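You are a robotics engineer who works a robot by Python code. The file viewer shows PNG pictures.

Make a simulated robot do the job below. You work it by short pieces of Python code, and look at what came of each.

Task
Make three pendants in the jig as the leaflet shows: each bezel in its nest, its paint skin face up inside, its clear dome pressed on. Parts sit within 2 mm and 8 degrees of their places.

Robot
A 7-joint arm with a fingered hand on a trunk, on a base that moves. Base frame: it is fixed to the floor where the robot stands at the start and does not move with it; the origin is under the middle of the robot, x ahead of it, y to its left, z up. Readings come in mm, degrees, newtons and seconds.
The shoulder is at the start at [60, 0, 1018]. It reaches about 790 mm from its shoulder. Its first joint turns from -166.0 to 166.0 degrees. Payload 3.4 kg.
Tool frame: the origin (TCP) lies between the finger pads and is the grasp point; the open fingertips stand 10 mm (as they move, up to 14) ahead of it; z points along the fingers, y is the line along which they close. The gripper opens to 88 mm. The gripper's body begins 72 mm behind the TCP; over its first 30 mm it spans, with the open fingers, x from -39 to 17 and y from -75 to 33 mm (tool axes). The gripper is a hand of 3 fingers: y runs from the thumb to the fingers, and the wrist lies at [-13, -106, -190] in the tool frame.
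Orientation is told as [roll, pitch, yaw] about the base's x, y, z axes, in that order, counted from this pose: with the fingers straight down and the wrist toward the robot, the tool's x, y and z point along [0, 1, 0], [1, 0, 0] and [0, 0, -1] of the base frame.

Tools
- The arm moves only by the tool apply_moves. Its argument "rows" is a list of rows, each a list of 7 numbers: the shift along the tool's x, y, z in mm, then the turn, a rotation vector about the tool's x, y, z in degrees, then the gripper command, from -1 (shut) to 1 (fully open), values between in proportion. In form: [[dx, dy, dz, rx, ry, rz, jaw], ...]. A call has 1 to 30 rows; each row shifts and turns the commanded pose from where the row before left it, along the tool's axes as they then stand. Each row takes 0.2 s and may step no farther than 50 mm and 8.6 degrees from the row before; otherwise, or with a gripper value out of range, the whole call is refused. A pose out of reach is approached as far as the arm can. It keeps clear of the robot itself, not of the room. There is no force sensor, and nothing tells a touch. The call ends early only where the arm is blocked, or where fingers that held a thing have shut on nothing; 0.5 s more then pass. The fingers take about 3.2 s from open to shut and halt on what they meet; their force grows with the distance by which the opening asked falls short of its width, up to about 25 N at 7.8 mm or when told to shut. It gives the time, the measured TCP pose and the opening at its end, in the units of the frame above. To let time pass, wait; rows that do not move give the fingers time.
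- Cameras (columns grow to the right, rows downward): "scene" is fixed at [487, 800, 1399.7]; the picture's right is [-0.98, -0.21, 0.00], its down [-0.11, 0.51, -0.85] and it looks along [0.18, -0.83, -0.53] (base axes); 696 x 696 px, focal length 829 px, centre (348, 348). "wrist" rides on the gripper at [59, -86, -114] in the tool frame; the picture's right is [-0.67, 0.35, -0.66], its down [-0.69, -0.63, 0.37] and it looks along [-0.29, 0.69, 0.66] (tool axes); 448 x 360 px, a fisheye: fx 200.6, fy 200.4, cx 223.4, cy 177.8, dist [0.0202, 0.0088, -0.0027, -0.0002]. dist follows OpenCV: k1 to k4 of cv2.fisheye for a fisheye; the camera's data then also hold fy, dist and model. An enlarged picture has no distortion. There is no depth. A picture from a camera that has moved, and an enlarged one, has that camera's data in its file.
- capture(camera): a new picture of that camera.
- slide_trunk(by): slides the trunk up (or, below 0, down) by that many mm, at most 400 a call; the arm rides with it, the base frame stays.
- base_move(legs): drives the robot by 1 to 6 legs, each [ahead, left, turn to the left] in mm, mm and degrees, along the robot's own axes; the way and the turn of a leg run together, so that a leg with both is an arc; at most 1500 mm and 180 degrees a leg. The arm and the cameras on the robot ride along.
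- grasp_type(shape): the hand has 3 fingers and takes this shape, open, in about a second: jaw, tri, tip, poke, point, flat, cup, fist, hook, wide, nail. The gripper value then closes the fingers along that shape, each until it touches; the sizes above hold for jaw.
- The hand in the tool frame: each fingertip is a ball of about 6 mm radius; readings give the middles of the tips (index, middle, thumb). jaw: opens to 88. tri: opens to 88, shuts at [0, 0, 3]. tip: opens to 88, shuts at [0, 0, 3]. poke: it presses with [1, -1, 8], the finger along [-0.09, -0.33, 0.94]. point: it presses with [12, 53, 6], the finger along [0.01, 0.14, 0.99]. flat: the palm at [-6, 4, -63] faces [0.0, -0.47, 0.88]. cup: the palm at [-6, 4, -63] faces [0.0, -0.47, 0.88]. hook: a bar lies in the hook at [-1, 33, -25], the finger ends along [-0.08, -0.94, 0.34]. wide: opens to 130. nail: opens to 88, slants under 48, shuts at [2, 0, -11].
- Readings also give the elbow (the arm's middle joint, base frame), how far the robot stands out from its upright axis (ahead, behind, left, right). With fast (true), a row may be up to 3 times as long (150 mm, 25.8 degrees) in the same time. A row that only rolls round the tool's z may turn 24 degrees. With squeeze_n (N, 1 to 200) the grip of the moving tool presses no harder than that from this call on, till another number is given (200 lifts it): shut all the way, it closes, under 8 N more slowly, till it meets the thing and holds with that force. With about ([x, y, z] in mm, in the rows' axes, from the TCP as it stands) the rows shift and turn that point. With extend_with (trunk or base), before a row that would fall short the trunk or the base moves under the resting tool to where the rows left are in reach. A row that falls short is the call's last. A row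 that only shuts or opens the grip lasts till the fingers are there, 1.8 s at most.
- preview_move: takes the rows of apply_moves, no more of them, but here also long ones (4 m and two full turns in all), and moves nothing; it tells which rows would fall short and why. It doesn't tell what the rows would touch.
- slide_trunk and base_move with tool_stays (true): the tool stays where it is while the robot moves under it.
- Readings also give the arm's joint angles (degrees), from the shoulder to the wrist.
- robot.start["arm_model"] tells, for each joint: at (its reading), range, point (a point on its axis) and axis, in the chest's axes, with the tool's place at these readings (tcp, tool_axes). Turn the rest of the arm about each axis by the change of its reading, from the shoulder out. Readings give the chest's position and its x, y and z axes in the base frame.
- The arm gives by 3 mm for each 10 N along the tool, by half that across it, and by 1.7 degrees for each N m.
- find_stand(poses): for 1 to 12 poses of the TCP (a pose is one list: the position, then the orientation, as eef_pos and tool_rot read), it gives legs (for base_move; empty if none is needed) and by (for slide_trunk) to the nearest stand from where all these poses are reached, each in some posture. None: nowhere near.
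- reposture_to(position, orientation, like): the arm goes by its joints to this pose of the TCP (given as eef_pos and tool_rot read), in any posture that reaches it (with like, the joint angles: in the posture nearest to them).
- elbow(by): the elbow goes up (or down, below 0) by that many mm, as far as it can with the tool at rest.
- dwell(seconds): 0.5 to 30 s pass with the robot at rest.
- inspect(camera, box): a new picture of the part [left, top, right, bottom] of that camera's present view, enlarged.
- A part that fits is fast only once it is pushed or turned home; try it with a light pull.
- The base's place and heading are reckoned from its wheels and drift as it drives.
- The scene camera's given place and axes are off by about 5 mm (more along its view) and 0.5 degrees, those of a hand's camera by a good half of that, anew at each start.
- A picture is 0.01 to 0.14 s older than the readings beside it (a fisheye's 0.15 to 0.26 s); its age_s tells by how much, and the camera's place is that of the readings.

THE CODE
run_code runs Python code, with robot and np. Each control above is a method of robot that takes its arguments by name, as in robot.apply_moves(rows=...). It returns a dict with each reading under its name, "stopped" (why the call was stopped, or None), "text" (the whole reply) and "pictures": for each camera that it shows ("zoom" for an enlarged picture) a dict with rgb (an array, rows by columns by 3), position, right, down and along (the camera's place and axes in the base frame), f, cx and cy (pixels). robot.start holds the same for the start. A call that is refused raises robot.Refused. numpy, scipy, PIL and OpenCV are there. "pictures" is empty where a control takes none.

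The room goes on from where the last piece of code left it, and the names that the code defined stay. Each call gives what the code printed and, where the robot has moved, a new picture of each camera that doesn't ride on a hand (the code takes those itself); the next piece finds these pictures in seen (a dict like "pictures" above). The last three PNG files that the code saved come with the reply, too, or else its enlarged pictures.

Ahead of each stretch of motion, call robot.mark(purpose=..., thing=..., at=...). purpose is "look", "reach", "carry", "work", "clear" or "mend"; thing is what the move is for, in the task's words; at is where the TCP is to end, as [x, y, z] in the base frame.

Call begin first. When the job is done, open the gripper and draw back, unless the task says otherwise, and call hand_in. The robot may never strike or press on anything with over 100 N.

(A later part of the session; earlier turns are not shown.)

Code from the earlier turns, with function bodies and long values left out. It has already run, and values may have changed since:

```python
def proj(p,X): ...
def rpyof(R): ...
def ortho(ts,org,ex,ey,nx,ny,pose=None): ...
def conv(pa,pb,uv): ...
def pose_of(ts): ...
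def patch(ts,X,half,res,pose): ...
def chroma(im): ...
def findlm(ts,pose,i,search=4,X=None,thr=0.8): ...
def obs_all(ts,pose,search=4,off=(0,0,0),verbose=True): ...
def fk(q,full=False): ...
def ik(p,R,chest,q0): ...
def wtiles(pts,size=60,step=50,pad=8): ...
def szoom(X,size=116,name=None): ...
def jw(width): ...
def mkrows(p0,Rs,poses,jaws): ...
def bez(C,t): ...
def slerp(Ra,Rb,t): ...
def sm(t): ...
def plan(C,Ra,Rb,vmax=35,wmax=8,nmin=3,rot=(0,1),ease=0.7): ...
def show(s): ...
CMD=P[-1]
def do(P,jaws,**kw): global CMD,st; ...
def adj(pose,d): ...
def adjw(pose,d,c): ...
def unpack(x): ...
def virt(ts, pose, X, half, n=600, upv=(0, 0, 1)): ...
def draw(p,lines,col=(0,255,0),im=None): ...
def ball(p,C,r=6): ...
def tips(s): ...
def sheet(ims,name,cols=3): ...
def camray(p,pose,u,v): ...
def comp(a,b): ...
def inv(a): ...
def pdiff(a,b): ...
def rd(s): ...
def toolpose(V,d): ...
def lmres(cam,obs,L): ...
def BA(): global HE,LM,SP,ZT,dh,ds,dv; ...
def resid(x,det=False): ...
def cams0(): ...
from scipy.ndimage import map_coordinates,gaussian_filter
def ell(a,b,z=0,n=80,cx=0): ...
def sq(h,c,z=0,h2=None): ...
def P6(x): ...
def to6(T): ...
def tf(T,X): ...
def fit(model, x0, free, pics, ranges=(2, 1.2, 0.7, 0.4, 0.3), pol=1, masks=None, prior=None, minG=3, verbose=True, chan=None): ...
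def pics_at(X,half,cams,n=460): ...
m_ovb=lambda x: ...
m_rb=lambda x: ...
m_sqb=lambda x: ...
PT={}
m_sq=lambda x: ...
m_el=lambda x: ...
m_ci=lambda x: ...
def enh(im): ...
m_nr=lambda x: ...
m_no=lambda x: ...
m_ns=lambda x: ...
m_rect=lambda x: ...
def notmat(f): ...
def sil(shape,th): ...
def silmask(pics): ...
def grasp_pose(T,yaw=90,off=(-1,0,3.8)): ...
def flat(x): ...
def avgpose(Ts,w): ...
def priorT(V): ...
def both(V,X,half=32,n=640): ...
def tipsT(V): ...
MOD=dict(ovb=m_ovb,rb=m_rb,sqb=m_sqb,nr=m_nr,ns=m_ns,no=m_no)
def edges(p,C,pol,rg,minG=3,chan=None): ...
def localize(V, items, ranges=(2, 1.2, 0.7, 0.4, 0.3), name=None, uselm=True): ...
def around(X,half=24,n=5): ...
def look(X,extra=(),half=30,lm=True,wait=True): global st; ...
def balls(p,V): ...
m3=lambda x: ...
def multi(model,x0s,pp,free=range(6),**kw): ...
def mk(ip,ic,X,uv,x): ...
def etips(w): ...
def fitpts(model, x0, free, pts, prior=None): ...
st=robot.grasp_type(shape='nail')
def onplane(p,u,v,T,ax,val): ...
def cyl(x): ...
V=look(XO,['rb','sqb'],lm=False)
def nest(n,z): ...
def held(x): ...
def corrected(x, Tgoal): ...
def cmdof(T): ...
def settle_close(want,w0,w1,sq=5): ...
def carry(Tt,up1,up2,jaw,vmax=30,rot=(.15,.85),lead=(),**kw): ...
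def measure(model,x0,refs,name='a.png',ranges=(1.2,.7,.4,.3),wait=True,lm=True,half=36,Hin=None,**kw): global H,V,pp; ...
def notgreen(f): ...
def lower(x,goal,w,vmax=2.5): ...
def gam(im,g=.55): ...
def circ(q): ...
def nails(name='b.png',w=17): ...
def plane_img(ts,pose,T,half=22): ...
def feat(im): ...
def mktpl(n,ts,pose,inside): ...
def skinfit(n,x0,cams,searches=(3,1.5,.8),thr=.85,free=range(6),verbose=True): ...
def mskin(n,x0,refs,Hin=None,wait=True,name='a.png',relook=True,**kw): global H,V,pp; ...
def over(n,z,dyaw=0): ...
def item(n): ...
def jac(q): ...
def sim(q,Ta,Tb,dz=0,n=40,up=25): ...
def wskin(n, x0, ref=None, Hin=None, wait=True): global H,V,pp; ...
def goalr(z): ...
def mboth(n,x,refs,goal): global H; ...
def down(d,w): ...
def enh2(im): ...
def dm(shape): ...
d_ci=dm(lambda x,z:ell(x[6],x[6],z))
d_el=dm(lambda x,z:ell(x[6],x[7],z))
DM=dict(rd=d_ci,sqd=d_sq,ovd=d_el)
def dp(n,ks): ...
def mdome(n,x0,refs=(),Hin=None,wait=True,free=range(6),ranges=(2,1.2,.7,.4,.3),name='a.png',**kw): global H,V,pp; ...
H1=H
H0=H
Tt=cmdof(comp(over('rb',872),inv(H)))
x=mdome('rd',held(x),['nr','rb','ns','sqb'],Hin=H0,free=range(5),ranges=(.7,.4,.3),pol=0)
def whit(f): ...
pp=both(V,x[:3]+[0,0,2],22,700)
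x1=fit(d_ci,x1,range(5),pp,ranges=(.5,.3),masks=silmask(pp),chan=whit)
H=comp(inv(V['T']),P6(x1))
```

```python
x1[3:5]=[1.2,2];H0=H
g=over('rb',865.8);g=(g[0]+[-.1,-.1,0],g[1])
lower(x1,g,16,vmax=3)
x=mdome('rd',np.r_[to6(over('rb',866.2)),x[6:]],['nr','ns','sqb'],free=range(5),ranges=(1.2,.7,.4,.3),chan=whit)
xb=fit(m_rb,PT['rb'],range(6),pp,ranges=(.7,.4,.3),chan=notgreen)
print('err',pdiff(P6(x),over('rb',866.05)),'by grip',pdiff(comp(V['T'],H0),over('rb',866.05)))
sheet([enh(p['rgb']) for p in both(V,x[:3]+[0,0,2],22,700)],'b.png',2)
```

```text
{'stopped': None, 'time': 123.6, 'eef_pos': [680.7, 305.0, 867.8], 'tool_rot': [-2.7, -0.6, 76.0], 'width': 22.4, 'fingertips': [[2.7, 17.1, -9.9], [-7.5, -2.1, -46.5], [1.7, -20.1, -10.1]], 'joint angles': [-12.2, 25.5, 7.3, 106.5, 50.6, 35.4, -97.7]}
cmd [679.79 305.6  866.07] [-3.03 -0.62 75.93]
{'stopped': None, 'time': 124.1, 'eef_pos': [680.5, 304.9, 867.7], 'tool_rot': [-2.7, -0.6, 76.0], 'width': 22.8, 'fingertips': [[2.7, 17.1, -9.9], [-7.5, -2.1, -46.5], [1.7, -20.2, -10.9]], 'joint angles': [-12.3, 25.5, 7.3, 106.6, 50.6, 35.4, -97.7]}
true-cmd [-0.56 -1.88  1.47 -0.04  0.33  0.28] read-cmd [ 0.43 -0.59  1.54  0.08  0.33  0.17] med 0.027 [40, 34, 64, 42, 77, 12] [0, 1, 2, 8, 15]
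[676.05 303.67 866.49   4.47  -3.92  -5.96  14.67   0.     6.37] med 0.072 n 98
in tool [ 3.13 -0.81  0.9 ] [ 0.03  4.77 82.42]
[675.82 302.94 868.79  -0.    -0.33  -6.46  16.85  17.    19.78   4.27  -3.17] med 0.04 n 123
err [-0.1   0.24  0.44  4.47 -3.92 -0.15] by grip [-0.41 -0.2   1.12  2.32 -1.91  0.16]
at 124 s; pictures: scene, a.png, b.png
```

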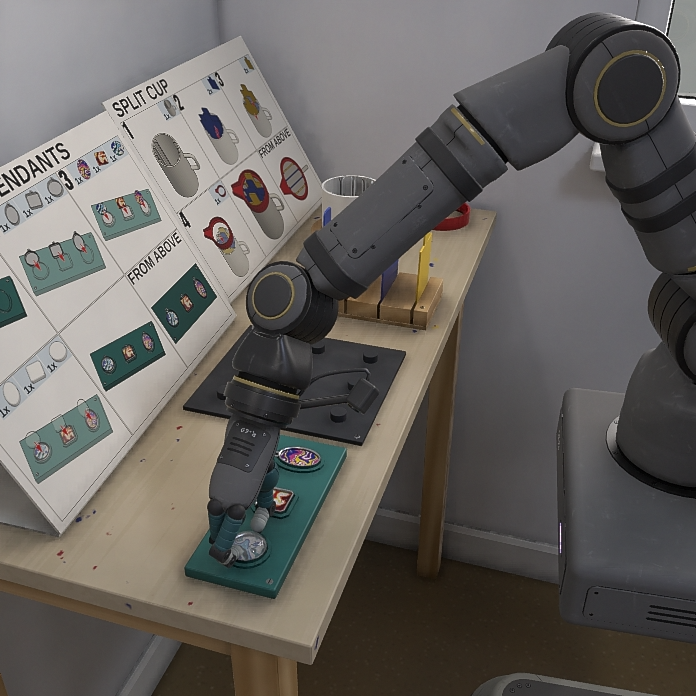

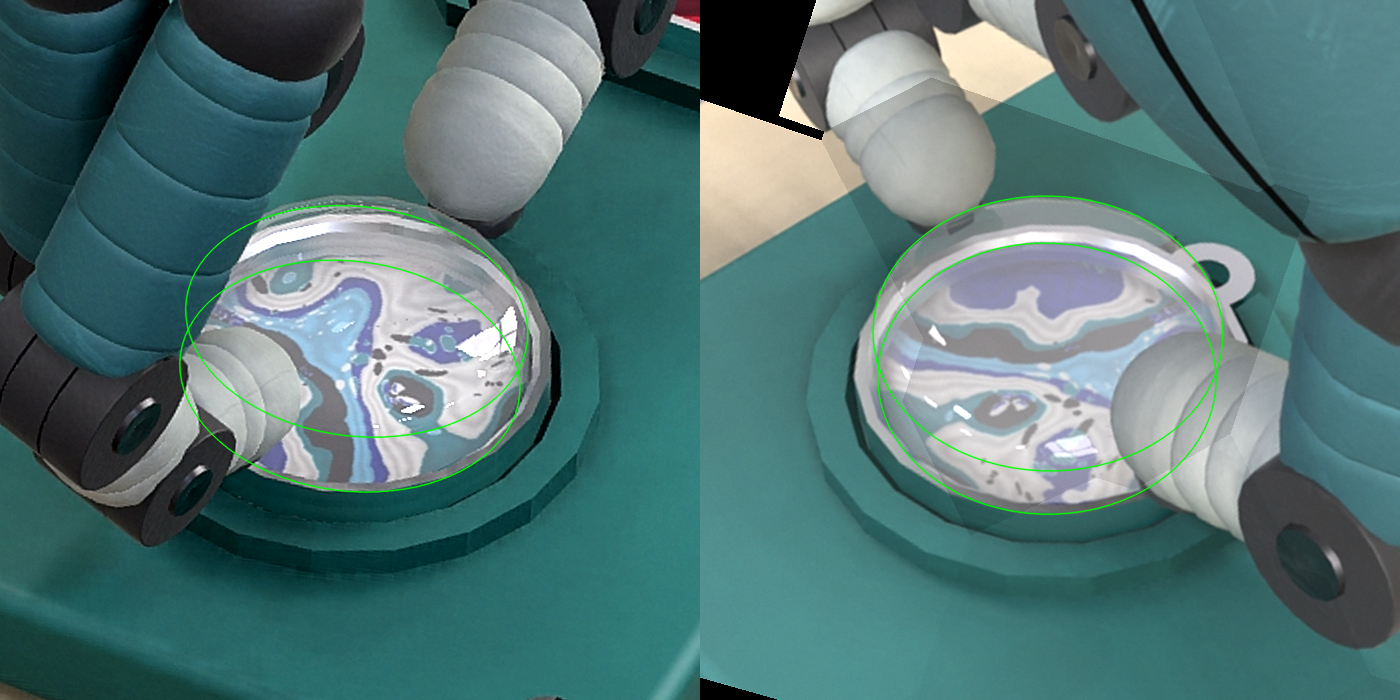

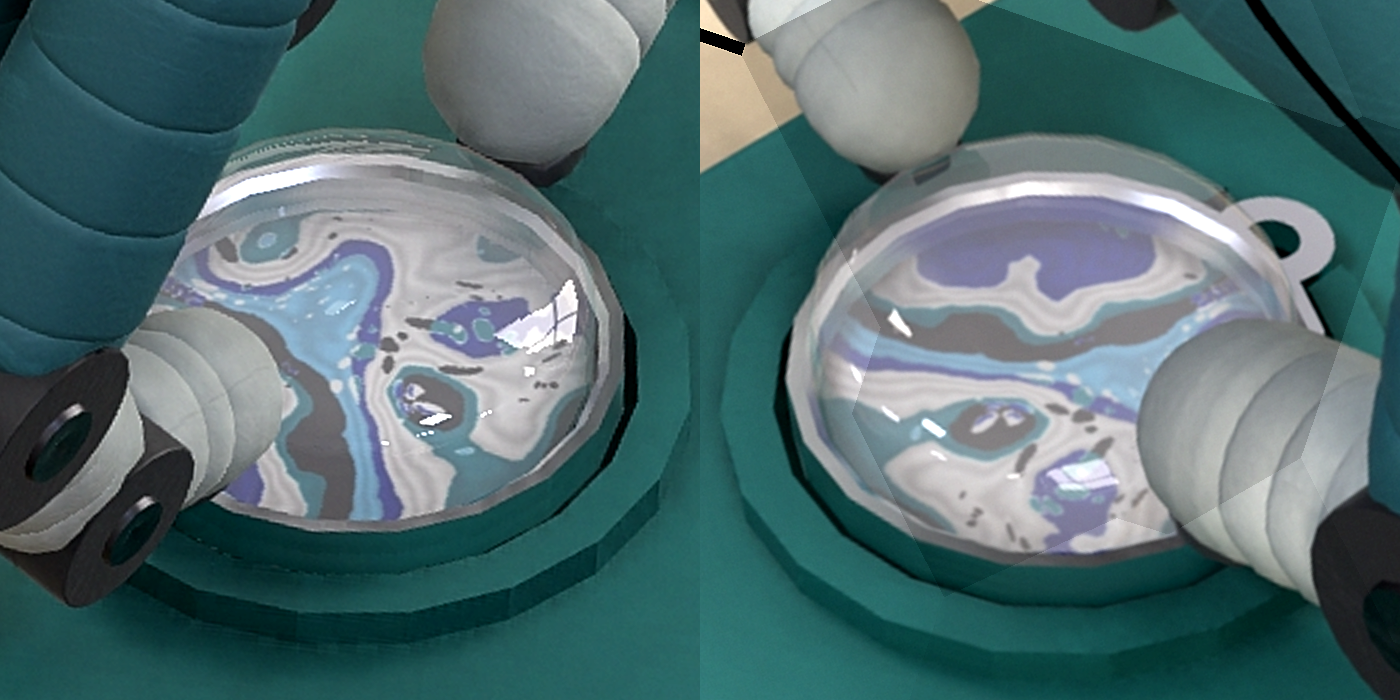

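```python
BZ=dict(rd='rb',sqd='sqb',ovd='ovb')
def seat(n,pp,z0=866.5,name='a.png',sel=None):
    b=BZ[n];xb=fit(MOD[b],PT[b],range(6),[dict((k,v) for k,v in p.items() if k!='g') for p in pp],ranges=(1.5,1,.7,.4,.3),chan=notgreen)
    x0=np.r_[xb[:2],z0,0,0,xb[5],PT[n][6:]];top_=lambda x:DM[n](x)[:1];zs=[]
    for p in pp:
        def mk(ip,ic,X,uv,x):
            t=np.gradient(X,axis=0);o=np.cross(t,[0,0,1.]);o/=np.linalg.norm(o,axis=1)[:,None];v=(p['position']-X)*[1,1,0];v/=np.linalg.norm(v,axis=1)[:,None];return (o*v).sum(1)<-.6
        # scan heights for the outer (green to glass) edge
        g=gaussian_filter(np.clip(notgreen(p['rgb'].astype(float)),0,175),1);sc_=[];Z=np.arange(865,870.5,.05)
        for z in Z:
            x0[2]=z;C=top_(x0)[0];X=(C[1:]+C[:-1])/2;m=mk(0,0,X,0,0);uv=proj(p,C);t=uv[1:]-uv[:-1];t/=np.linalg.norm(t,axis=1)[:,None];nr=np.c_[-t[:,1],t[:,0]];mid=proj(p,X)-.5
            a=map_coordinates(g,(mid-1.5*nr).T[::-1],order=1);bb=map_coordinates(g,(mid+1.5*nr).T[::-1],order=1);sc_.append(np.clip(a-bb,0,20)[m].mean())
        zs.append(Z[np.argmax(sc_)])
    print('dome bottom z by each camera',np.round(zs,2),'over seat',np.round(np.array(zs)-(xb[2]-2.83),2))
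    ims=[]
    for p,z in zip(pp,zs): x0[2]=z;ims.append(draw(p,top_(x0)+MOD[b](xb),im=enh(p['rgb'])))
    sheet(ims,name,2);return xb,zs
seat('rd',both(V,[*PT['rb'][:2],869],24,700),name='b.png')
robot.mark(purpose='work',thing='round clear dome',at=(CMD[0]-[0,0,4.5]).tolist())
ZIN=CMD[0][2]
do([(CMD[0]+np.array([.25,0,-4.5])*s,CMD[1]) for s in (.35,.7,1)],jw(16),squeeze_n=8)
V=look([*PT['rb'][:2],869],['nr','ns','sqb']);show(st);localize(V,[item(k) for k in ('nr','ns','sqb')]);print(V['T'][0])
seat('rd',both(V,[*PT['rb'][:2],869],24,700))
```

```text
[675.81 302.95 868.8   -0.05  -0.37  -6.61  16.85  17.    19.78   4.27  -3.17] med 0.039 n 118
dome bottom z by each camera [866.9  867.95] over seat [0.93 1.98]
{'stopped': None, 'time': 124.9, 'eef_pos': [679.7, 305.2, 865.7], 'tool_rot': [-2.8, -0.7, 75.9], 'width': 23.4, 'fingertips': [[2.7, 17.1, -9.9], [-7.9, -1.3, -49.2], [1.7, -20.2, -10.9]], 'joint angles': [-12.1, 25.7, 7.4, 106.7, 50.9, 35.1, -98.1]}
cmd [680.04 305.6  861.57] [-3.03 -0.62 75.93]
{'stopped': None, 'time': 125.4, 'eef_pos': [679.7, 305.2, 865.6], 'tool_rot': [-2.8, -0.7, 75.9], 'width': 23.5, 'fingertips': [[2.1, 17.9, -10.6], [-7.9, -1.3, -49.2], [1.7, -20.2, -10.9]], 'joint angles': [-12.1, 25.7, 7.5, 106.7, 50.9, 35.0, -98.1]}
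true-cmd [-1.08 -2.34  4.36 -0.03  0.26  0.23] read-cmd [-0.14 -1.27  4.    0.1   0.22  0.05] med 0.029 [37, 43, 62, 43, 77, 12] [0, 1, 2, 4, 8, 15]
[678.95 303.26 865.93]
[675.92 303.36 868.87  -0.1   -0.19  -6.73  16.85  17.    19.78   4.27  -3.17] med 0.043 n 121
dome bottom z by each camera [866.55 866.65] over seat [0.51 0.61]
at 125 s; pictures: scene, b.png, a.png
```

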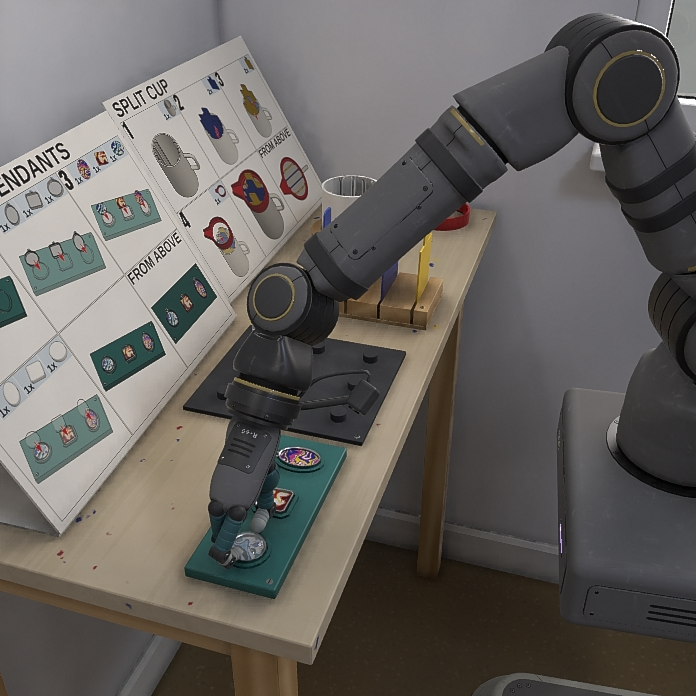

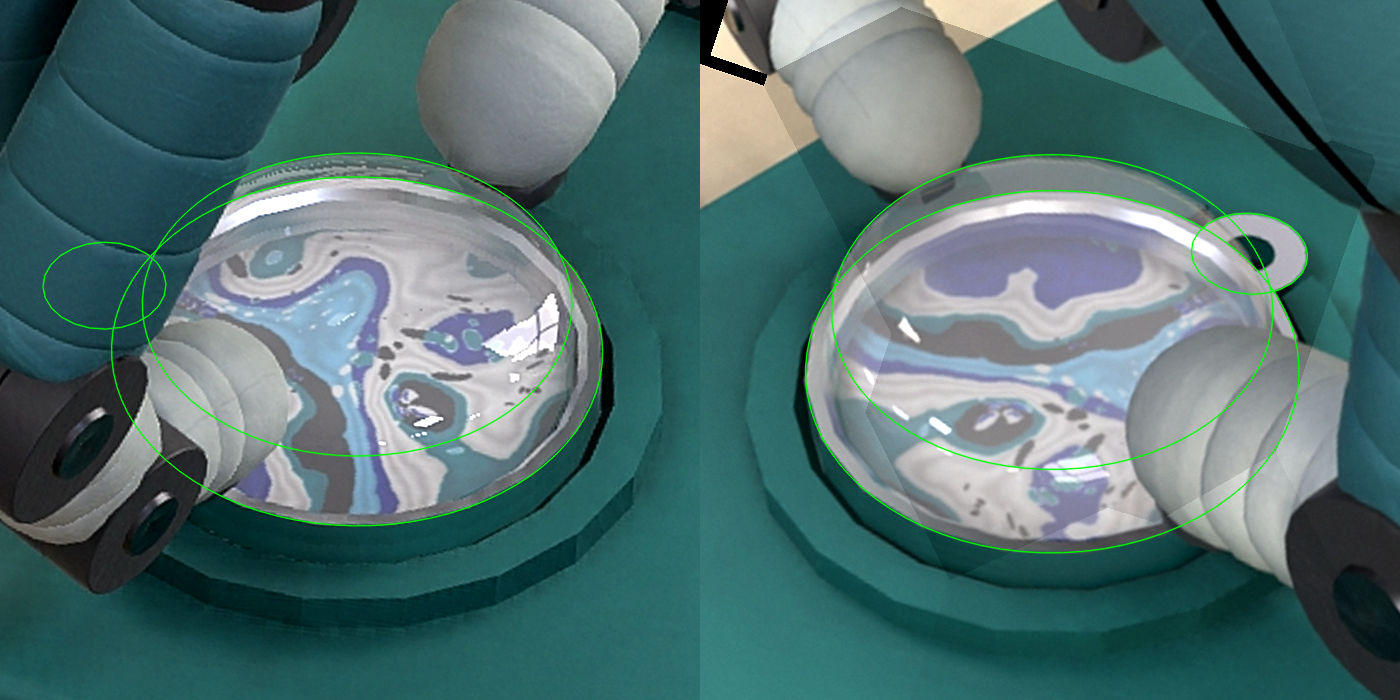

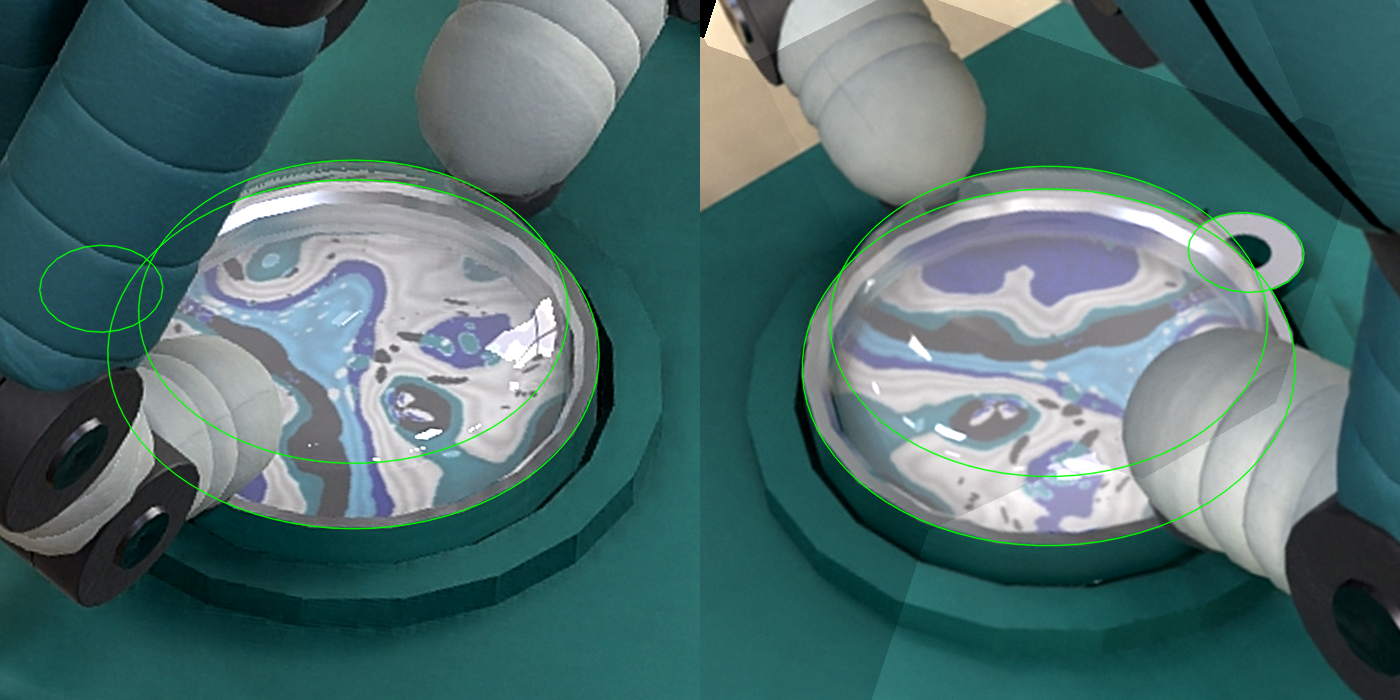

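```python
do([(CMD[0]+np.array([0,0,-3.])*s,CMD[1]) for s in (.5,1)],jw(16),squeeze_n=12)
V=look([*PT['rb'][:2],869],['nr','ns','sqb']);show(st);localize(V,[item(k) for k in ('nr','ns','sqb')]);print(V['T'][0])
seat('rd',both(V,[*PT['rb'][:2],869],24,700))
```

```text
{'stopped': None, 'time': 126.1, 'eef_pos': [678.8, 303.8, 864.7], 'tool_rot': [-3.0, -0.8, 75.9], 'width': 24.0, 'fingertips': [[2.1, 17.2, -11.1], [-7.9, -1.3, -49.2], [1.7, -20.2, -10.9]], 'joint angles': [-12.0, 25.8, 7.6, 106.8, 51.2, 34.7, -98.4]}
cmd [680.04 305.6  858.57] [-3.03 -0.62 75.93]
{'stopped': None, 'time': 126.6, 'eef_pos': [678.8, 303.8, 864.7], 'tool_rot': [-3.0, -0.8, 76.0], 'width': 24.0, 'fingertips': [[2.1, 17.2, -11.1], [-7.9, -1.3, -49.2], [1.7, -20.2, -10.9]], 'joint angles': [-12.0, 25.8, 7.6, 106.8, 51.2, 34.7, -98.5]}
true-cmd [-1.08 -2.1   6.67  0.05  0.1   0.16] read-cmd [-0.06 -1.45  6.65  0.18  0.05  0.05] med 0.031 [39, 46, 64, 42, 77, 12] [0, 8, 15]
[678.96 303.49 865.24]
[675.95 303.41 868.89  -0.01  -0.33  -7.01  16.85  17.    19.78   4.27  -3.17] med 0.04 n 115
dome bottom z by each camera [866.6 866.7] over seat [0.54 0.64]
at 127 s; pictures: scene, a.png
```

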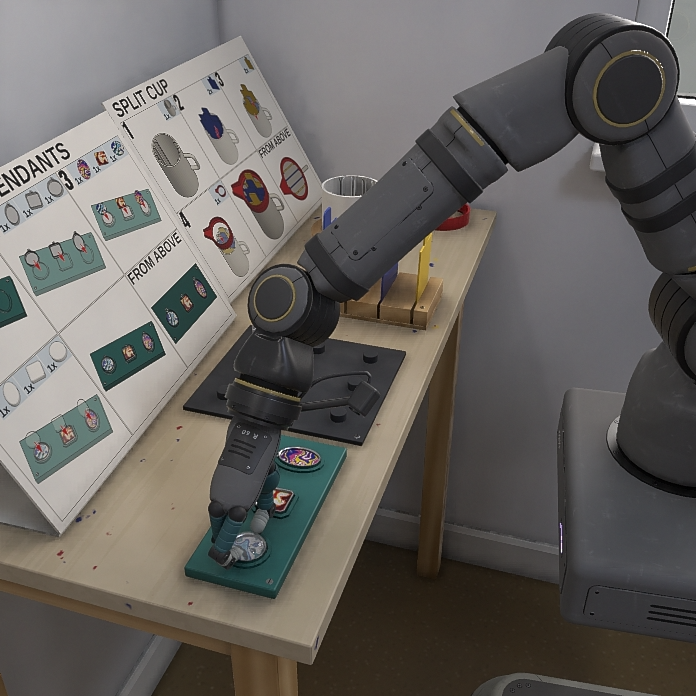

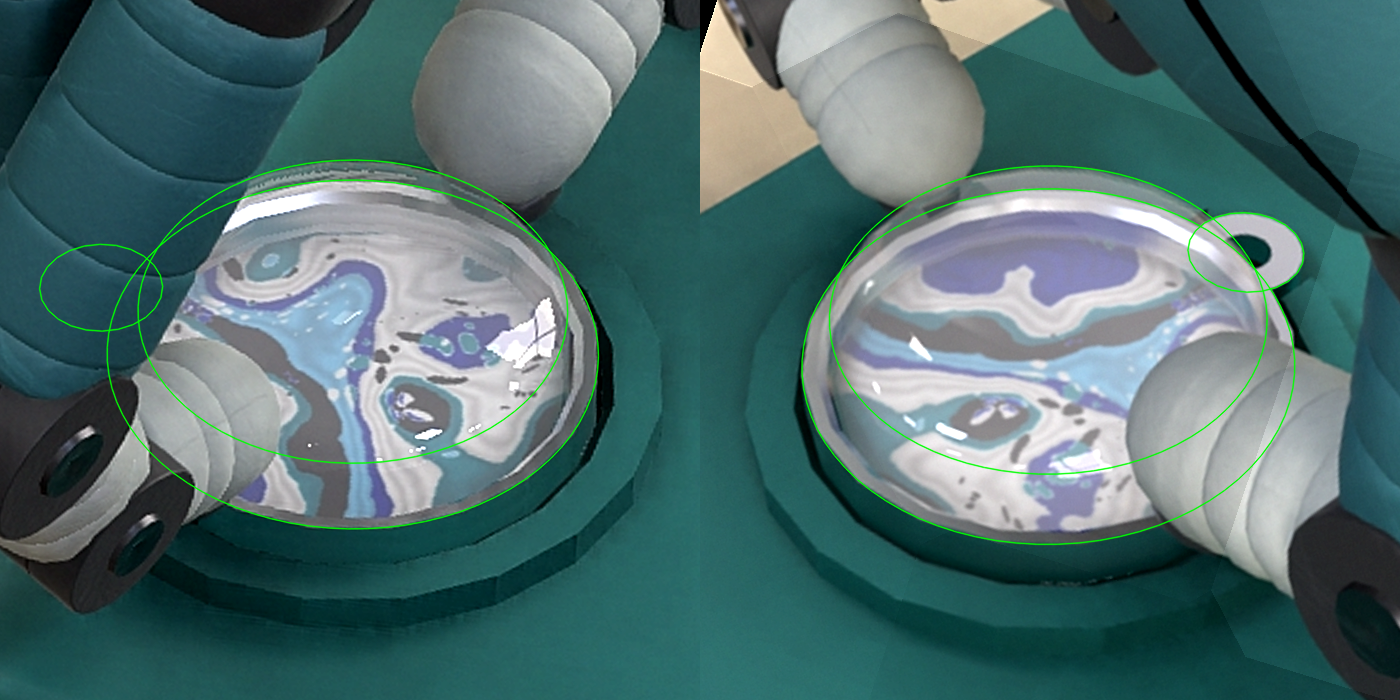

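```python
robot.mark(purpose='work',thing='round clear dome',at=[*CMD[0][:2],867.2])
do([(np.r_[CMD[0][:2],z],CMD[1]) for z in (862.5,865.5,867.2)],jw(16),squeeze_n=6)
V=look([*PT['rb'][:2],869],['nr','ns','sqb']);show(st);localize(V,[item(k) for k in ('nr','ns','sqb')]);print(V['T'][0])
pp=both(V,[*PT['rb'][:2],869],24,700)
xb=fit(m_rb,PT['rb']+np.r_[0,0,1,[0]*8],range(6),pp,ranges=(2,1.5,1,.7,.4,.3),chan=notgreen)
seat('rd',pp)
```

```text
{'stopped': None, 'time': 127.7, 'eef_pos': [680.0, 305.0, 867.0], 'tool_rot': [-2.7, -0.5, 76.0], 'width': 23.3, 'fingertips': [[1.7, 17.0, -9.9], [-7.9, -1.3, -49.2], [0.8, -20.3, -11.2]], 'joint angles': [-12.3, 25.5, 7.4, 106.4, 50.4, 35.3, -97.4]}
cmd [680.04 305.6  867.2 ] [-3.03 -0.62 75.93]
{'stopped': None, 'time': 128.2, 'eef_pos': [680.2, 305.1, 867.2], 'tool_rot': [-2.7, -0.5, 76.0], 'width': 23.3, 'fingertips': [[1.7, 17.0, -9.9], [-7.9, -1.3, -49.2], [0.8, -20.3, -11.2]], 'joint angles': [-12.3, 25.5, 7.4, 106.4, 50.4, 35.3, -97.4]}
true-cmd [-0.08 -1.35  1.07 -0.12  0.23  0.2 ] read-cmd [ 0.71 -0.96  0.4  -0.03  0.27  0.13] med 0.028 [37, 45, 65, 48, 77, 13] [0, 1, 2, 15]
[679.96 304.24 868.27]
[677.24 303.86 871.28  -0.36  -0.44  -5.31  16.85  17.    19.78   4.27  -3.17] med 0.04 n 124
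[675.97 302.89 869.37   4.87  -0.91  -6.31  16.85  17.    19.78   4.27  -3.17] med 0.088 n 51
dome bottom z by each camera [869.05 870.45] over seat [2.51 3.91]
at 128 s; pictures: scene, a.png
```

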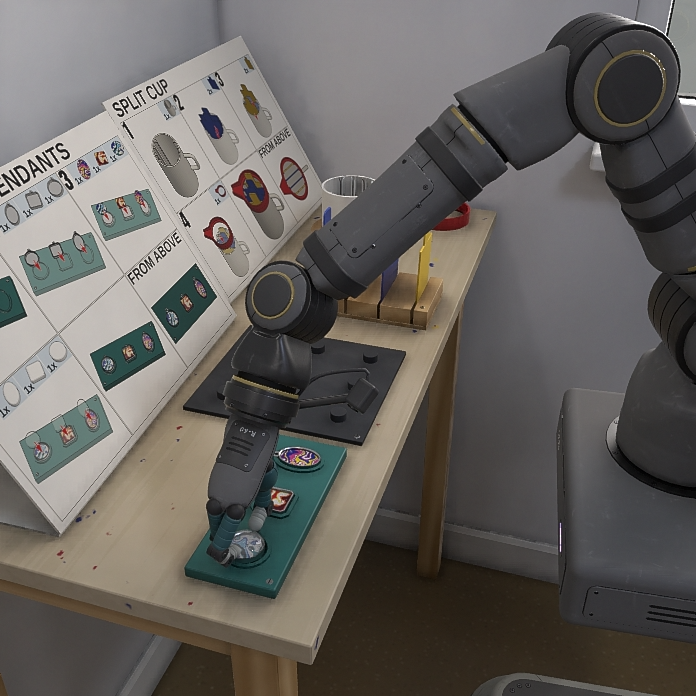

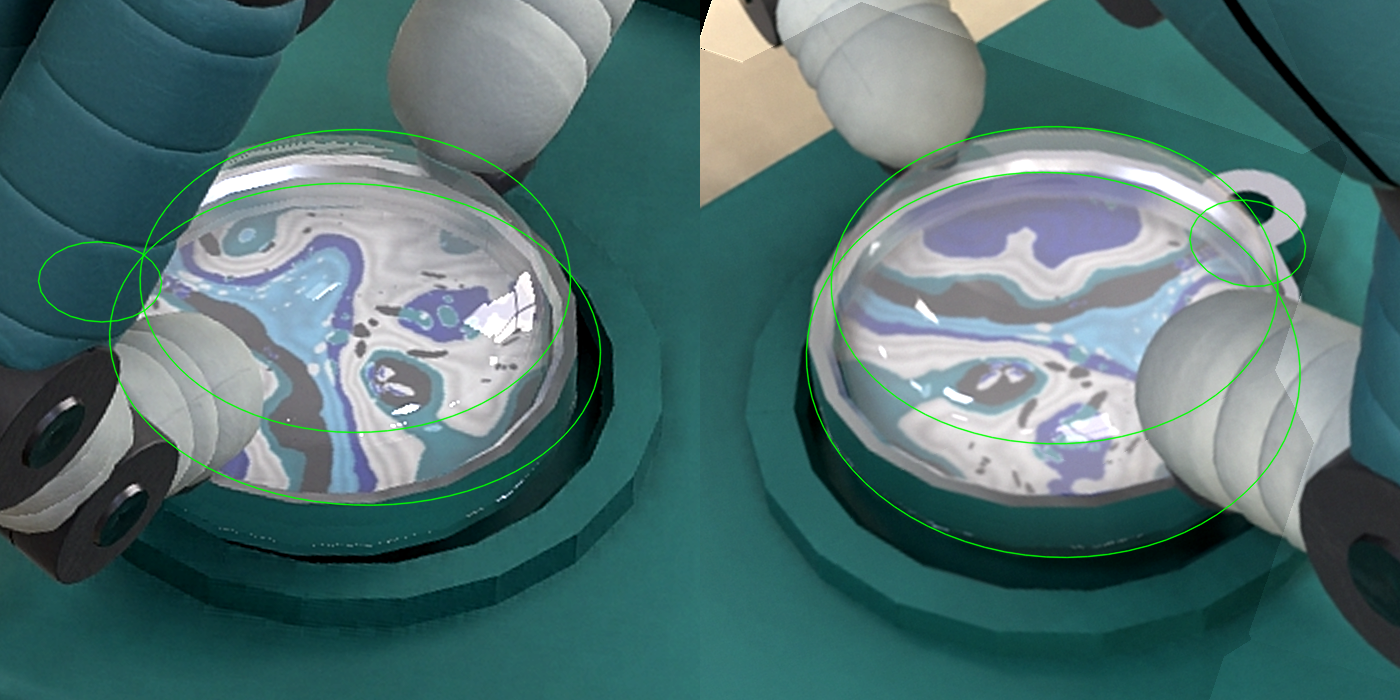

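```python
def setdown(xb,n,ne,refs,w,wo):
    global V,pp
    b=BZ[n];d=np.r_[(PT[ne][:2]-xb[:2])*.9,868.85-xb[2]-.5]
    robot.mark(purpose='work',thing=dict(rd='round',sqd='square',ovd='oval')[n]+' clear dome',at=(CMD[0]+d).tolist())
    do([(CMD[0]+d*[1,1,.4],CMD[1]),(CMD[0]+d,CMD[1])],jw(w))
    V=look([*PT[b][:2],869],refs);localize(V,[item(k) for k in refs]);pp=both(V,[*PT[ne][:2],869],24,700)
    PT[b][:2]=PT[ne][:2];xb,zs=seat(n,pp);print('err',pdiff(P6(xb),nest(ne,868.85)));PT[b]=xb
    if abs(xb[2]-868.85)<.6:
        robot.mark(purpose='clear',thing=dict(rd='round',sqd='square',ovd='oval')[n]+' clear dome',at=CMD[0].tolist())
        do([CMD],jw(wo))
        V=look([*PT[b][:2],869],refs,wait=False);localize(V,[item(k) for k in refs]);pp=both(V,[*PT[ne][:2],869],24,700)
        xb,zs=seat(n,pp);print('err',pdiff(P6(xb),nest(ne,868.85)));PT[b]=xb
setdown(xb,'rd','nr',['nr','ns','sqb'],16,32)
```

```text
{'stopped': None, 'time': 129.0, 'eef_pos': [680.3, 304.9, 865.2], 'tool_rot': [-2.7, -0.5, 76.0], 'width': 23.3, 'fingertips': [[1.7, 17.0, -9.9], [-7.9, -1.3, -49.2], [0.8, -20.3, -11.2]], 'joint angles': [-12.0, 25.6, 7.6, 106.8, 50.9, 34.9, -98.1]}
cmd [679.09 304.76 864.27] [-3.03 -0.62 75.93]
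true-cmd [-0.24 -1.18  1.58 -0.06  0.23  0.22] read-cmd [0.39 0.09 0.56 0.02 0.29 0.11] med 0.029 [37, 46, 64, 42, 77, 12] [0, 1, 2, 8, 15]
[676.22 303.25 868.92  -0.13  -0.2   -5.07  16.85  17.    19.78   4.27  -3.17] med 0.041 n 111
dome bottom z by each camera [866.65 866.65] over seat [0.56 0.56]
err [ 0.02  0.32  0.07 -0.13 -0.2   0.85]
{'stopped': None, 'time': 131.0, 'eef_pos': [680.3, 304.6, 864.8], 'tool_rot': [-2.7, -0.5, 76.0], 'width': 31.6, 'fingertips': [[1.1, 21.1, -10.2], [-7.8, -3.7, -40.4], [1.2, -22.7, -11.7]], 'joint angles': [-12.0, 25.6, 7.6, 106.8, 50.9, 34.9, -98.2]}
cmd [679.09 304.76 864.27] [-3.03 -0.62 75.93]
true-cmd [-0.21 -1.34  1.23 -0.06  0.26  0.23] read-cmd [ 0.44 -0.03  0.25  0.01  0.3   0.11] med 0.027 [44, 46, 62, 42, 77, 12] [0, 1, 2, 8, 15]
[676.2  303.19 868.94  -0.13  -0.13  -5.02  16.85  17.    19.78   4.27  -3.17] med 0.036 n 119
dome bottom z by each camera [866.65 866.65] over seat [0.54 0.54]
err [ 0.    0.27  0.09 -0.13 -0.13  0.9 ]
at 131 s; pictures: scene, a.png
```

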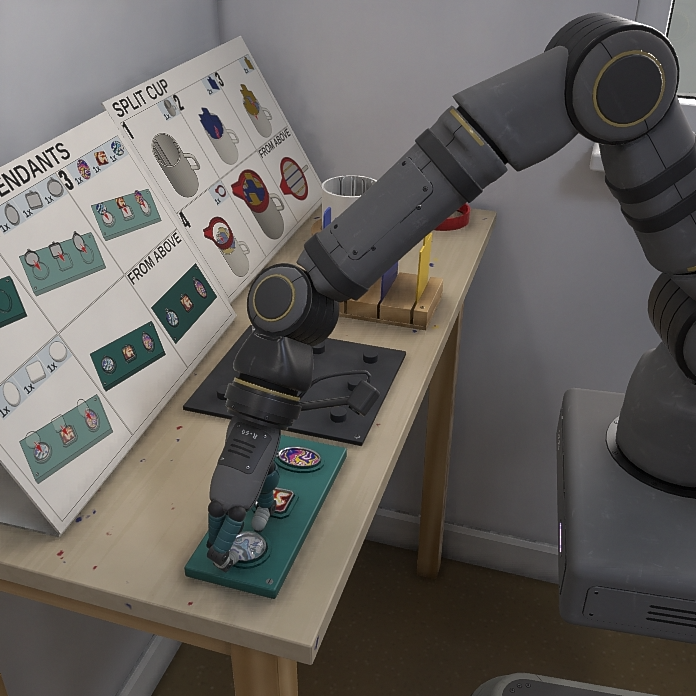

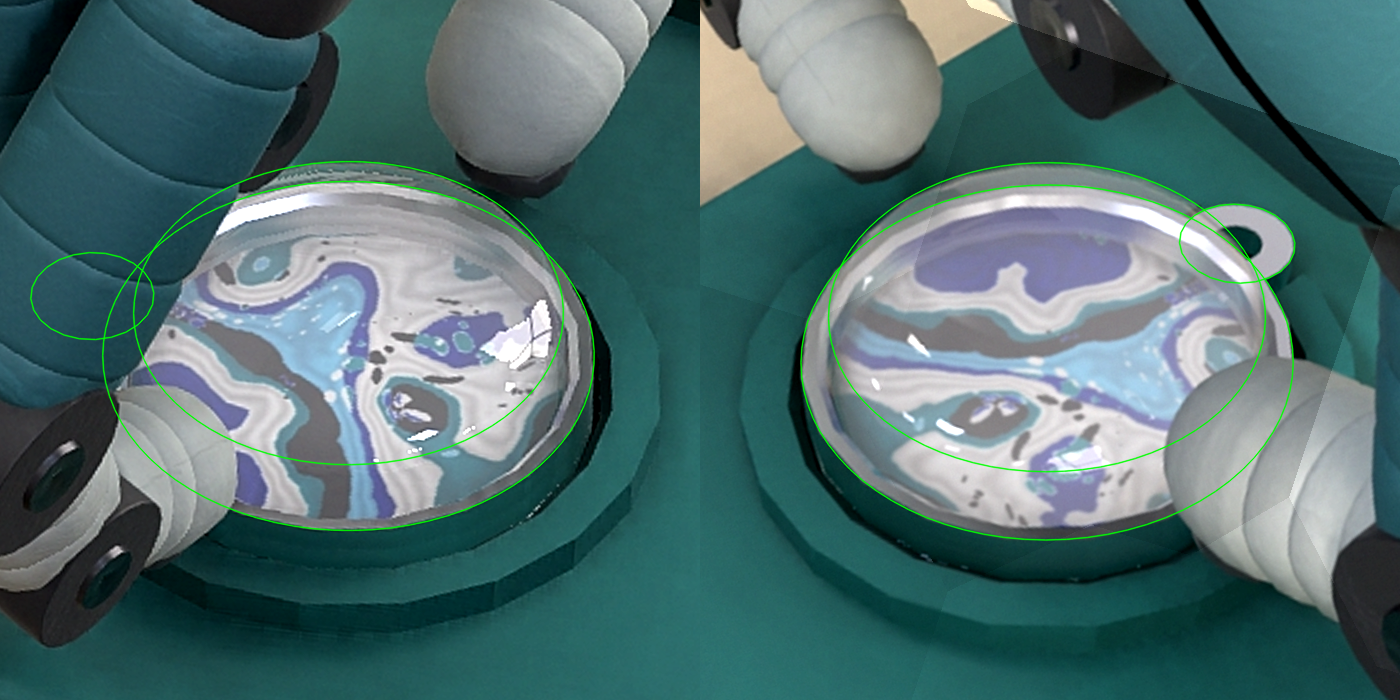

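```python
OFF=np.array([.7,-.8,.7])
G=grasp_pose(flat(PT['ovd']),yaw=90,off=(2.0,-.6,-1.0));print(G[0],rpyof(G[1]))
robot.mark(purpose='reach',thing='oval clear dome',at=G[0].tolist())
carry(cmdof(G),30,32,jw(27),vmax=46)
x=mdome('ovd',PT['ovd'],free=[0,1,2,5])
```

```text
[769.99 -54.56 865.35] [ 0.   0.  43.3]
{'stopped': None, 'time': 135.0, 'eef_pos': [768.4, -56.3, 864.4], 'tool_rot': [0.0, -0.1, 43.4], 'width': 27.1, 'fingertips': [[2.4, 19.9, -10.2], [-7.8, -3.7, -40.4], [1.3, -19.8, -12.2]], 'joint angles': [18.7, 39.6, -11.0, 84.7, 53.5, 55.4, -101.4]}
cmd [769.29 -53.76 864.65] [ 0.   0.  43.3]
{'stopped': None, 'time': 135.5, 'eef_pos': [768.4, -56.2, 864.3], 'tool_rot': [0.0, -0.1, 43.4], 'width': 27.1, 'fingertips': [[2.4, 19.9, -10.2], [-7.8, -3.7, -40.4], [1.3, -19.8, -12.2]], 'joint angles': [18.7, 39.6, -11.0, 84.7, 53.5, 55.4, -101.4]}
true-cmd [-0.24 -1.95  0.3   0.03 -0.03  0.33] read-cmd [-0.07 -2.38  0.32  0.1  -0.09  0.2 ] med 0.02 [] [0, 1, 2, 4, 5, 6, 8, 12, 13, 14, 15, 16, 18]
[768.17 -53.46 866.43   0.     0.   -46.41  19.53  12.22   6.27] med 0.061 n 137
in tool [ 2.23  0.92 -1.48] [-0.   -0.04 90.05]
at 136 s; pictures: scene, a.png
```

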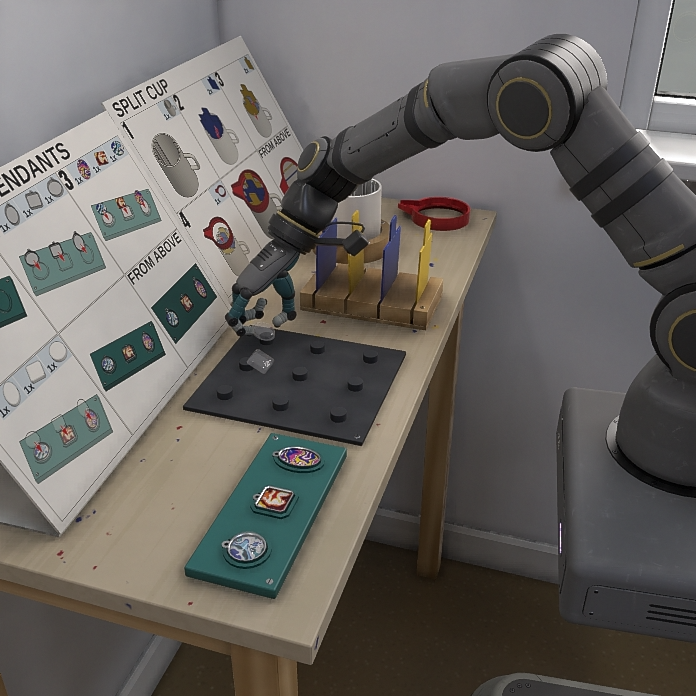

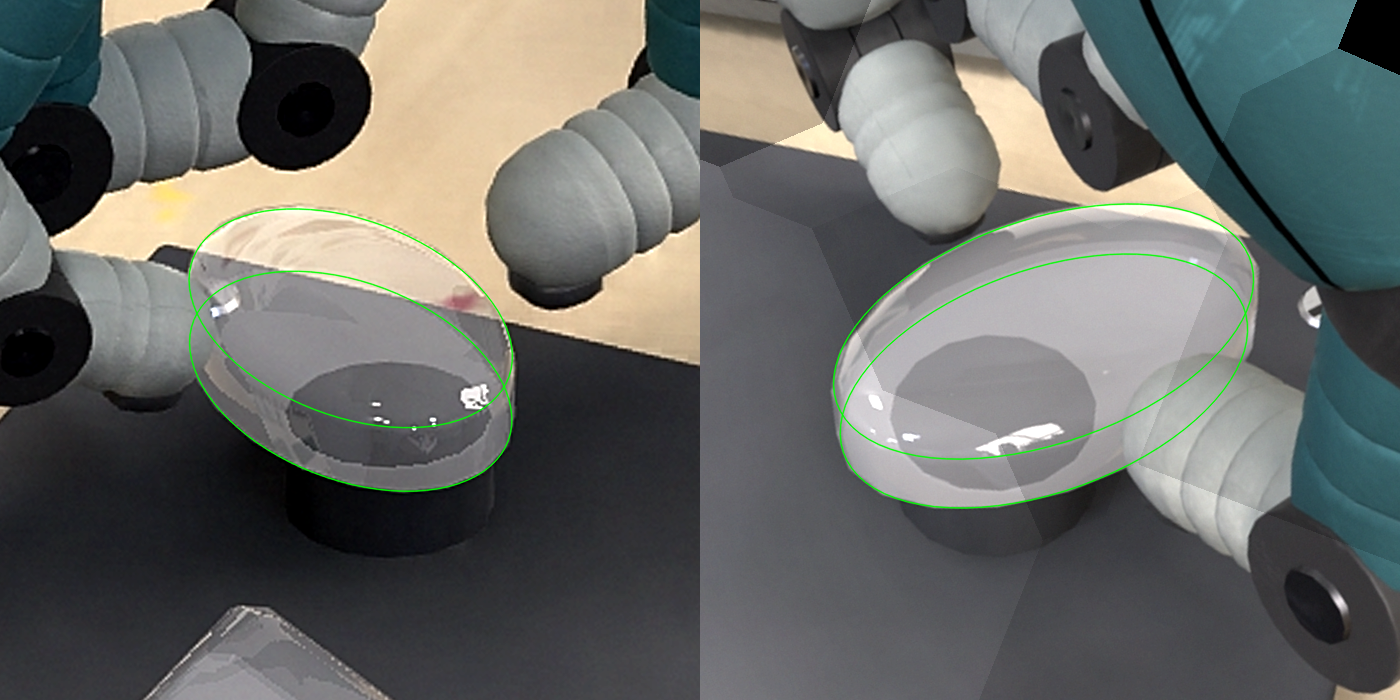

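```python
do([(CMD[0]+V['T'][1]@(H[0]-[2.2,-.4,-1.1]),CMD[1])],jw(27))
x=mdome('ovd',PT['ovd'],free=[0,1,2,5],name='b.png')
if abs(H[0][2]+.85)<.45 and abs(H[0][0]-2.1)<.8:
    do([CMD],jw(12.5),squeeze_n=3.5)
    x=mdome('ovd',PT['ovd']);nails(w=16)
```

```text
{'stopped': None, 'time': 136.0, 'eef_pos': [769.5, -53.9, 865.4], 'tool_rot': [0.0, -0.1, 43.4], 'width': 27.1, 'fingertips': [[2.4, 19.9, -10.2], [-7.8, -3.7, -40.4], [1.3, -19.8, -12.2]], 'joint angles': [18.6, 39.6, -11.0, 84.4, 53.4, 55.5, -101.2]}
cmd [770.22 -52.83 865.03] [ 0.   0.  43.3]
{'stopped': None, 'time': 136.5, 'eef_pos': [769.6, -53.8, 865.4], 'tool_rot': [0.0, -0.1, 43.4], 'width': 27.1, 'fingertips': [[2.4, 19.9, -10.2], [-7.8, -3.7, -40.4], [1.3, -19.8, -12.2]], 'joint angles': [18.6, 39.6, -11.0, 84.4, 53.4, 55.5, -101.2]}
true-cmd [-0.21 -2.44  0.64  0.03 -0.03  0.33] read-cmd [ 0.11 -2.17  0.49  0.09 -0.09  0.16] med 0.04 [] [0, 1, 2, 4, 5, 6, 8, 12, 13, 14, 15, 16, 18]
[768.19 -53.49 866.42   0.     0.   -46.5   19.53  12.22   6.27] med 0.06 n 146
in tool [ 2.54 -0.09 -0.75] [ 0.   -0.04 90.13]
{'stopped': None, 'time': 137.7, 'eef_pos': [769.6, -53.9, 865.6], 'tool_rot': [0.0, -0.1, 43.4], 'width': 19.3, 'fingertips': [[1.9, 15.9, -9.8], [-6.6, -3.2, -44.2], [1.9, -17.2, -11.4]], 'joint angles': [18.6, 39.6, -11.0, 84.4, 53.4, 55.5, -101.2]}
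cmd [770.22 -52.83 865.03] [ 0.   0.  43.3]
{'stopped': None, 'time': 138.2, 'eef_pos': [769.6, -53.9, 865.6], 'tool_rot': [0.0, -0.1, 43.4], 'width': 19.3, 'fingertips': [[1.9, 15.9, -9.8], [-7.1, -3.5, -44.9], [1.9, -17.2, -11.4]], 'joint angles': [18.6, 39.6, -11.0, 84.4, 53.4, 55.5, -101.2]}
true-cmd [-0.27 -2.48  0.76  0.03 -0.02  0.33] read-cmd [ 0.06 -2.22  0.64  0.09 -0.09  0.16] med 0.026 [] [0, 1, 2, 4, 5, 6, 8, 12, 13, 14, 15, 16, 18]
[767.53 -53.79 866.48   0.57  -0.26 -46.7   19.53  12.22   6.27] med 0.043 n 138
in tool [ 2.77 -0.7  -0.7 ] [-0.22  0.55 90.33]
at 138 s; pictures: scene, a.png, b.png
```

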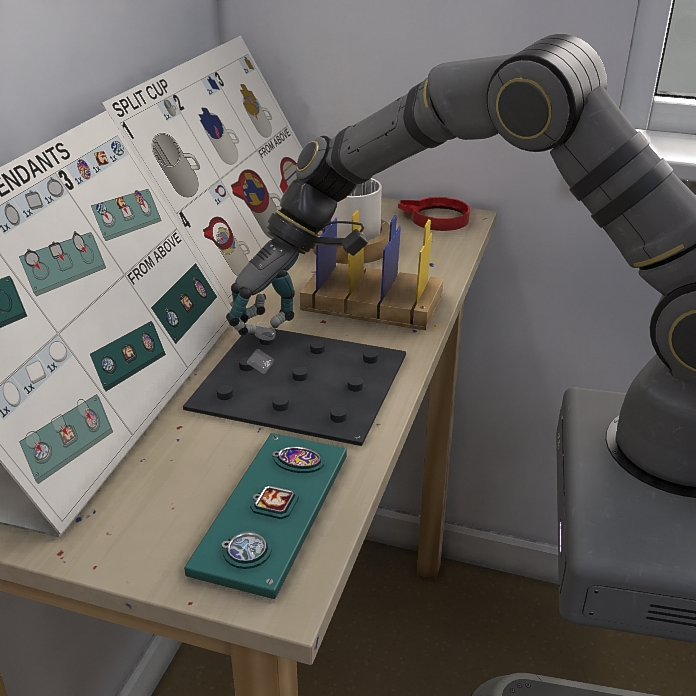

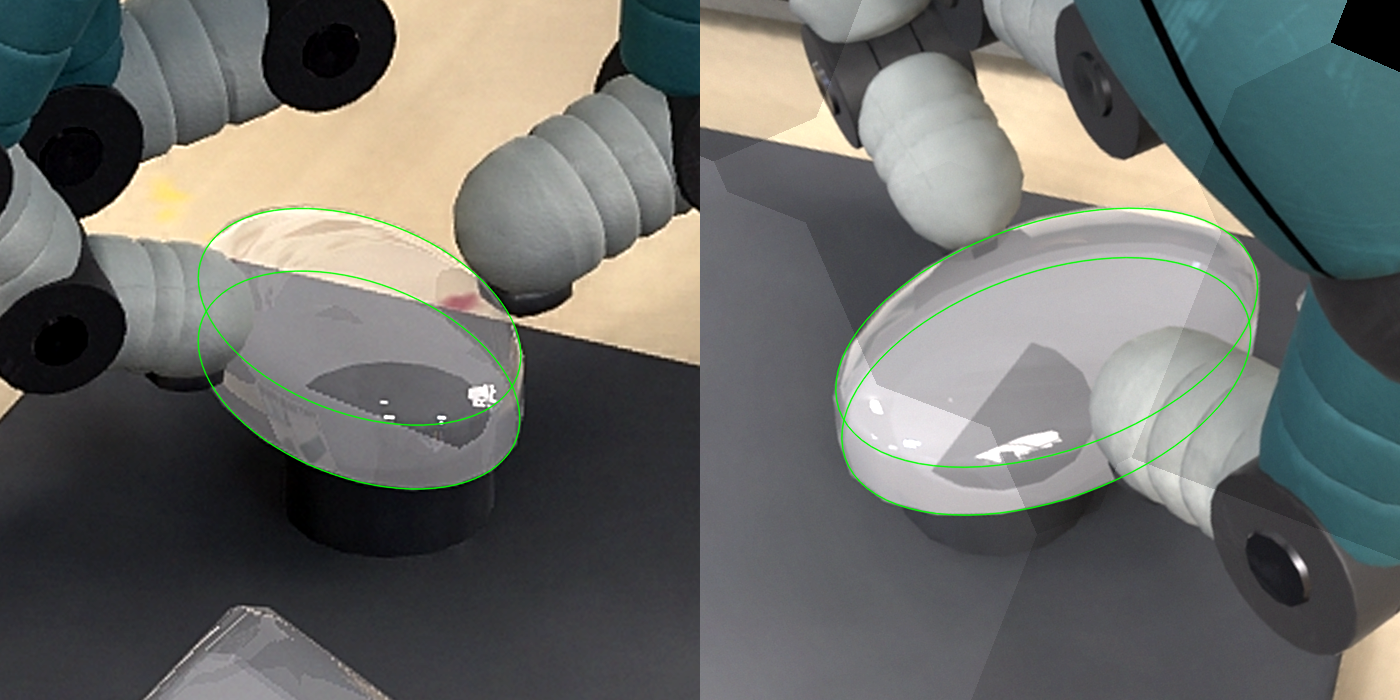

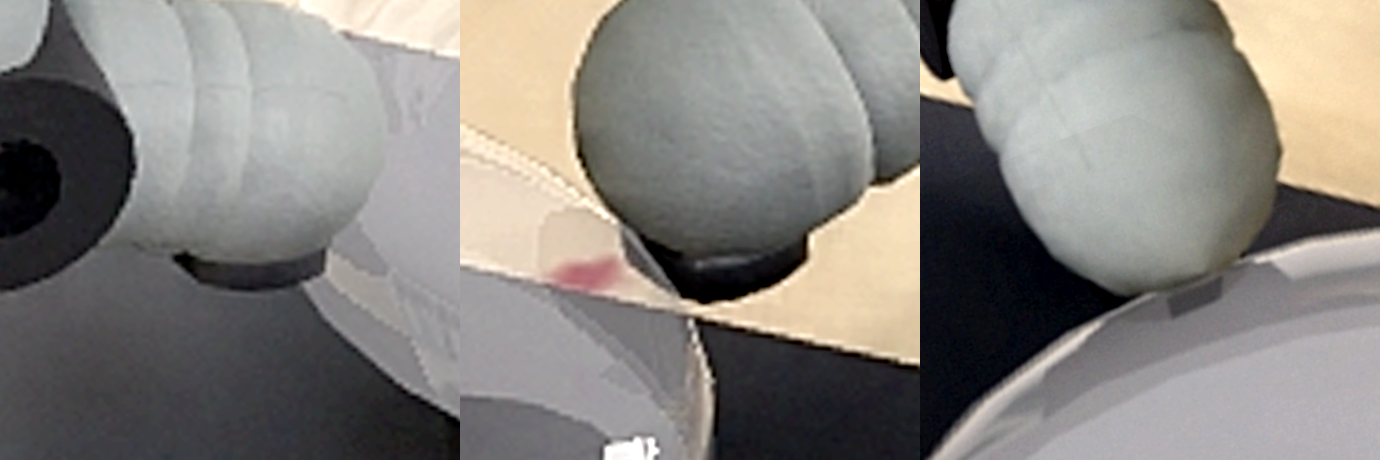

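```python
H0=H;OFF=np.array([-.4,-1.3,1.2])
Tt=cmdof(comp(over('ovb',872),inv(H)))
robot.mark(purpose='carry',thing='oval clear dome',at=(Tt[0]-[0,0,5]).tolist())
carry(Tt,28,16,jw(12.5),vmax=40,lead=[(0,0,2.5),(0,0,9)])
RO=['ns','nr','sqb','no']
x=mdome('ovd',held(x),RO,Hin=H0,ranges=(1.2,.7,.4,.3),chan=whit)
print('err',pdiff(P6(x),over('ovb',866.6)),'by grip',pdiff(comp(V['T'],H0),over('ovb',866.6)))
sheet([draw(p,d_el(np.r_[to6(comp(V['T'],H0)),x[6:]]),im=enh(p['rgb'])) for p in both(V,x[:3]+[0,0,2],25,700)],'b.png',2)
```

```text
{'stopped': None, 'time': 141.8, 'eef_pos': [664.3, 173.4, 870.9], 'tool_rot': [-0.1, 0.7, 84.6], 'width': 19.2, 'fingertips': [[1.9, 15.9, -9.8], [-7.1, -3.5, -44.9], [1.9, -17.2, -11.4]], 'joint angles': [1.1, 22.8, 0.8, 109.5, 46.2, 54.2, -114.8]}
cmd [665.69 175.29 870.11] [-0.22  0.55 84.76]
{'stopped': None, 'time': 142.3, 'eef_pos': [664.3, 173.2, 870.9], 'tool_rot': [-0.1, 0.7, 84.5], 'width': 19.2, 'fingertips': [[1.9, 15.9, -9.8], [-7.1, -3.5, -44.9], [1.9, -17.2, -11.4]], 'joint angles': [1.1, 22.7, 0.8, 109.5, 46.2, 54.2, -114.9]}
true-cmd [-1.23 -1.66  0.68 -0.22  0.17 -0.2 ] read-cmd [-1.4  -1.57  1.15 -0.12  0.15 -0.3 ] med 0.031 [45, 44, 56, 58, 48, 0, 33, 33] [4, 5, 6, 10, 11, 16, 17]
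[661.65 173.33 871.52  -0.11  -0.68  -4.84  19.53  12.22   6.27] med 0.039 n 101
in tool [ 2.76 -0.57 -0.73] [ 0.61  0.74 89.41]
err [-0.81 -0.22  4.92 -0.12 -0.68  0.73] by grip [-0.83 -0.35  4.89 -0.22  0.17 -0.2 ]
at 142 s; pictures: scene, a.png, b.png
```

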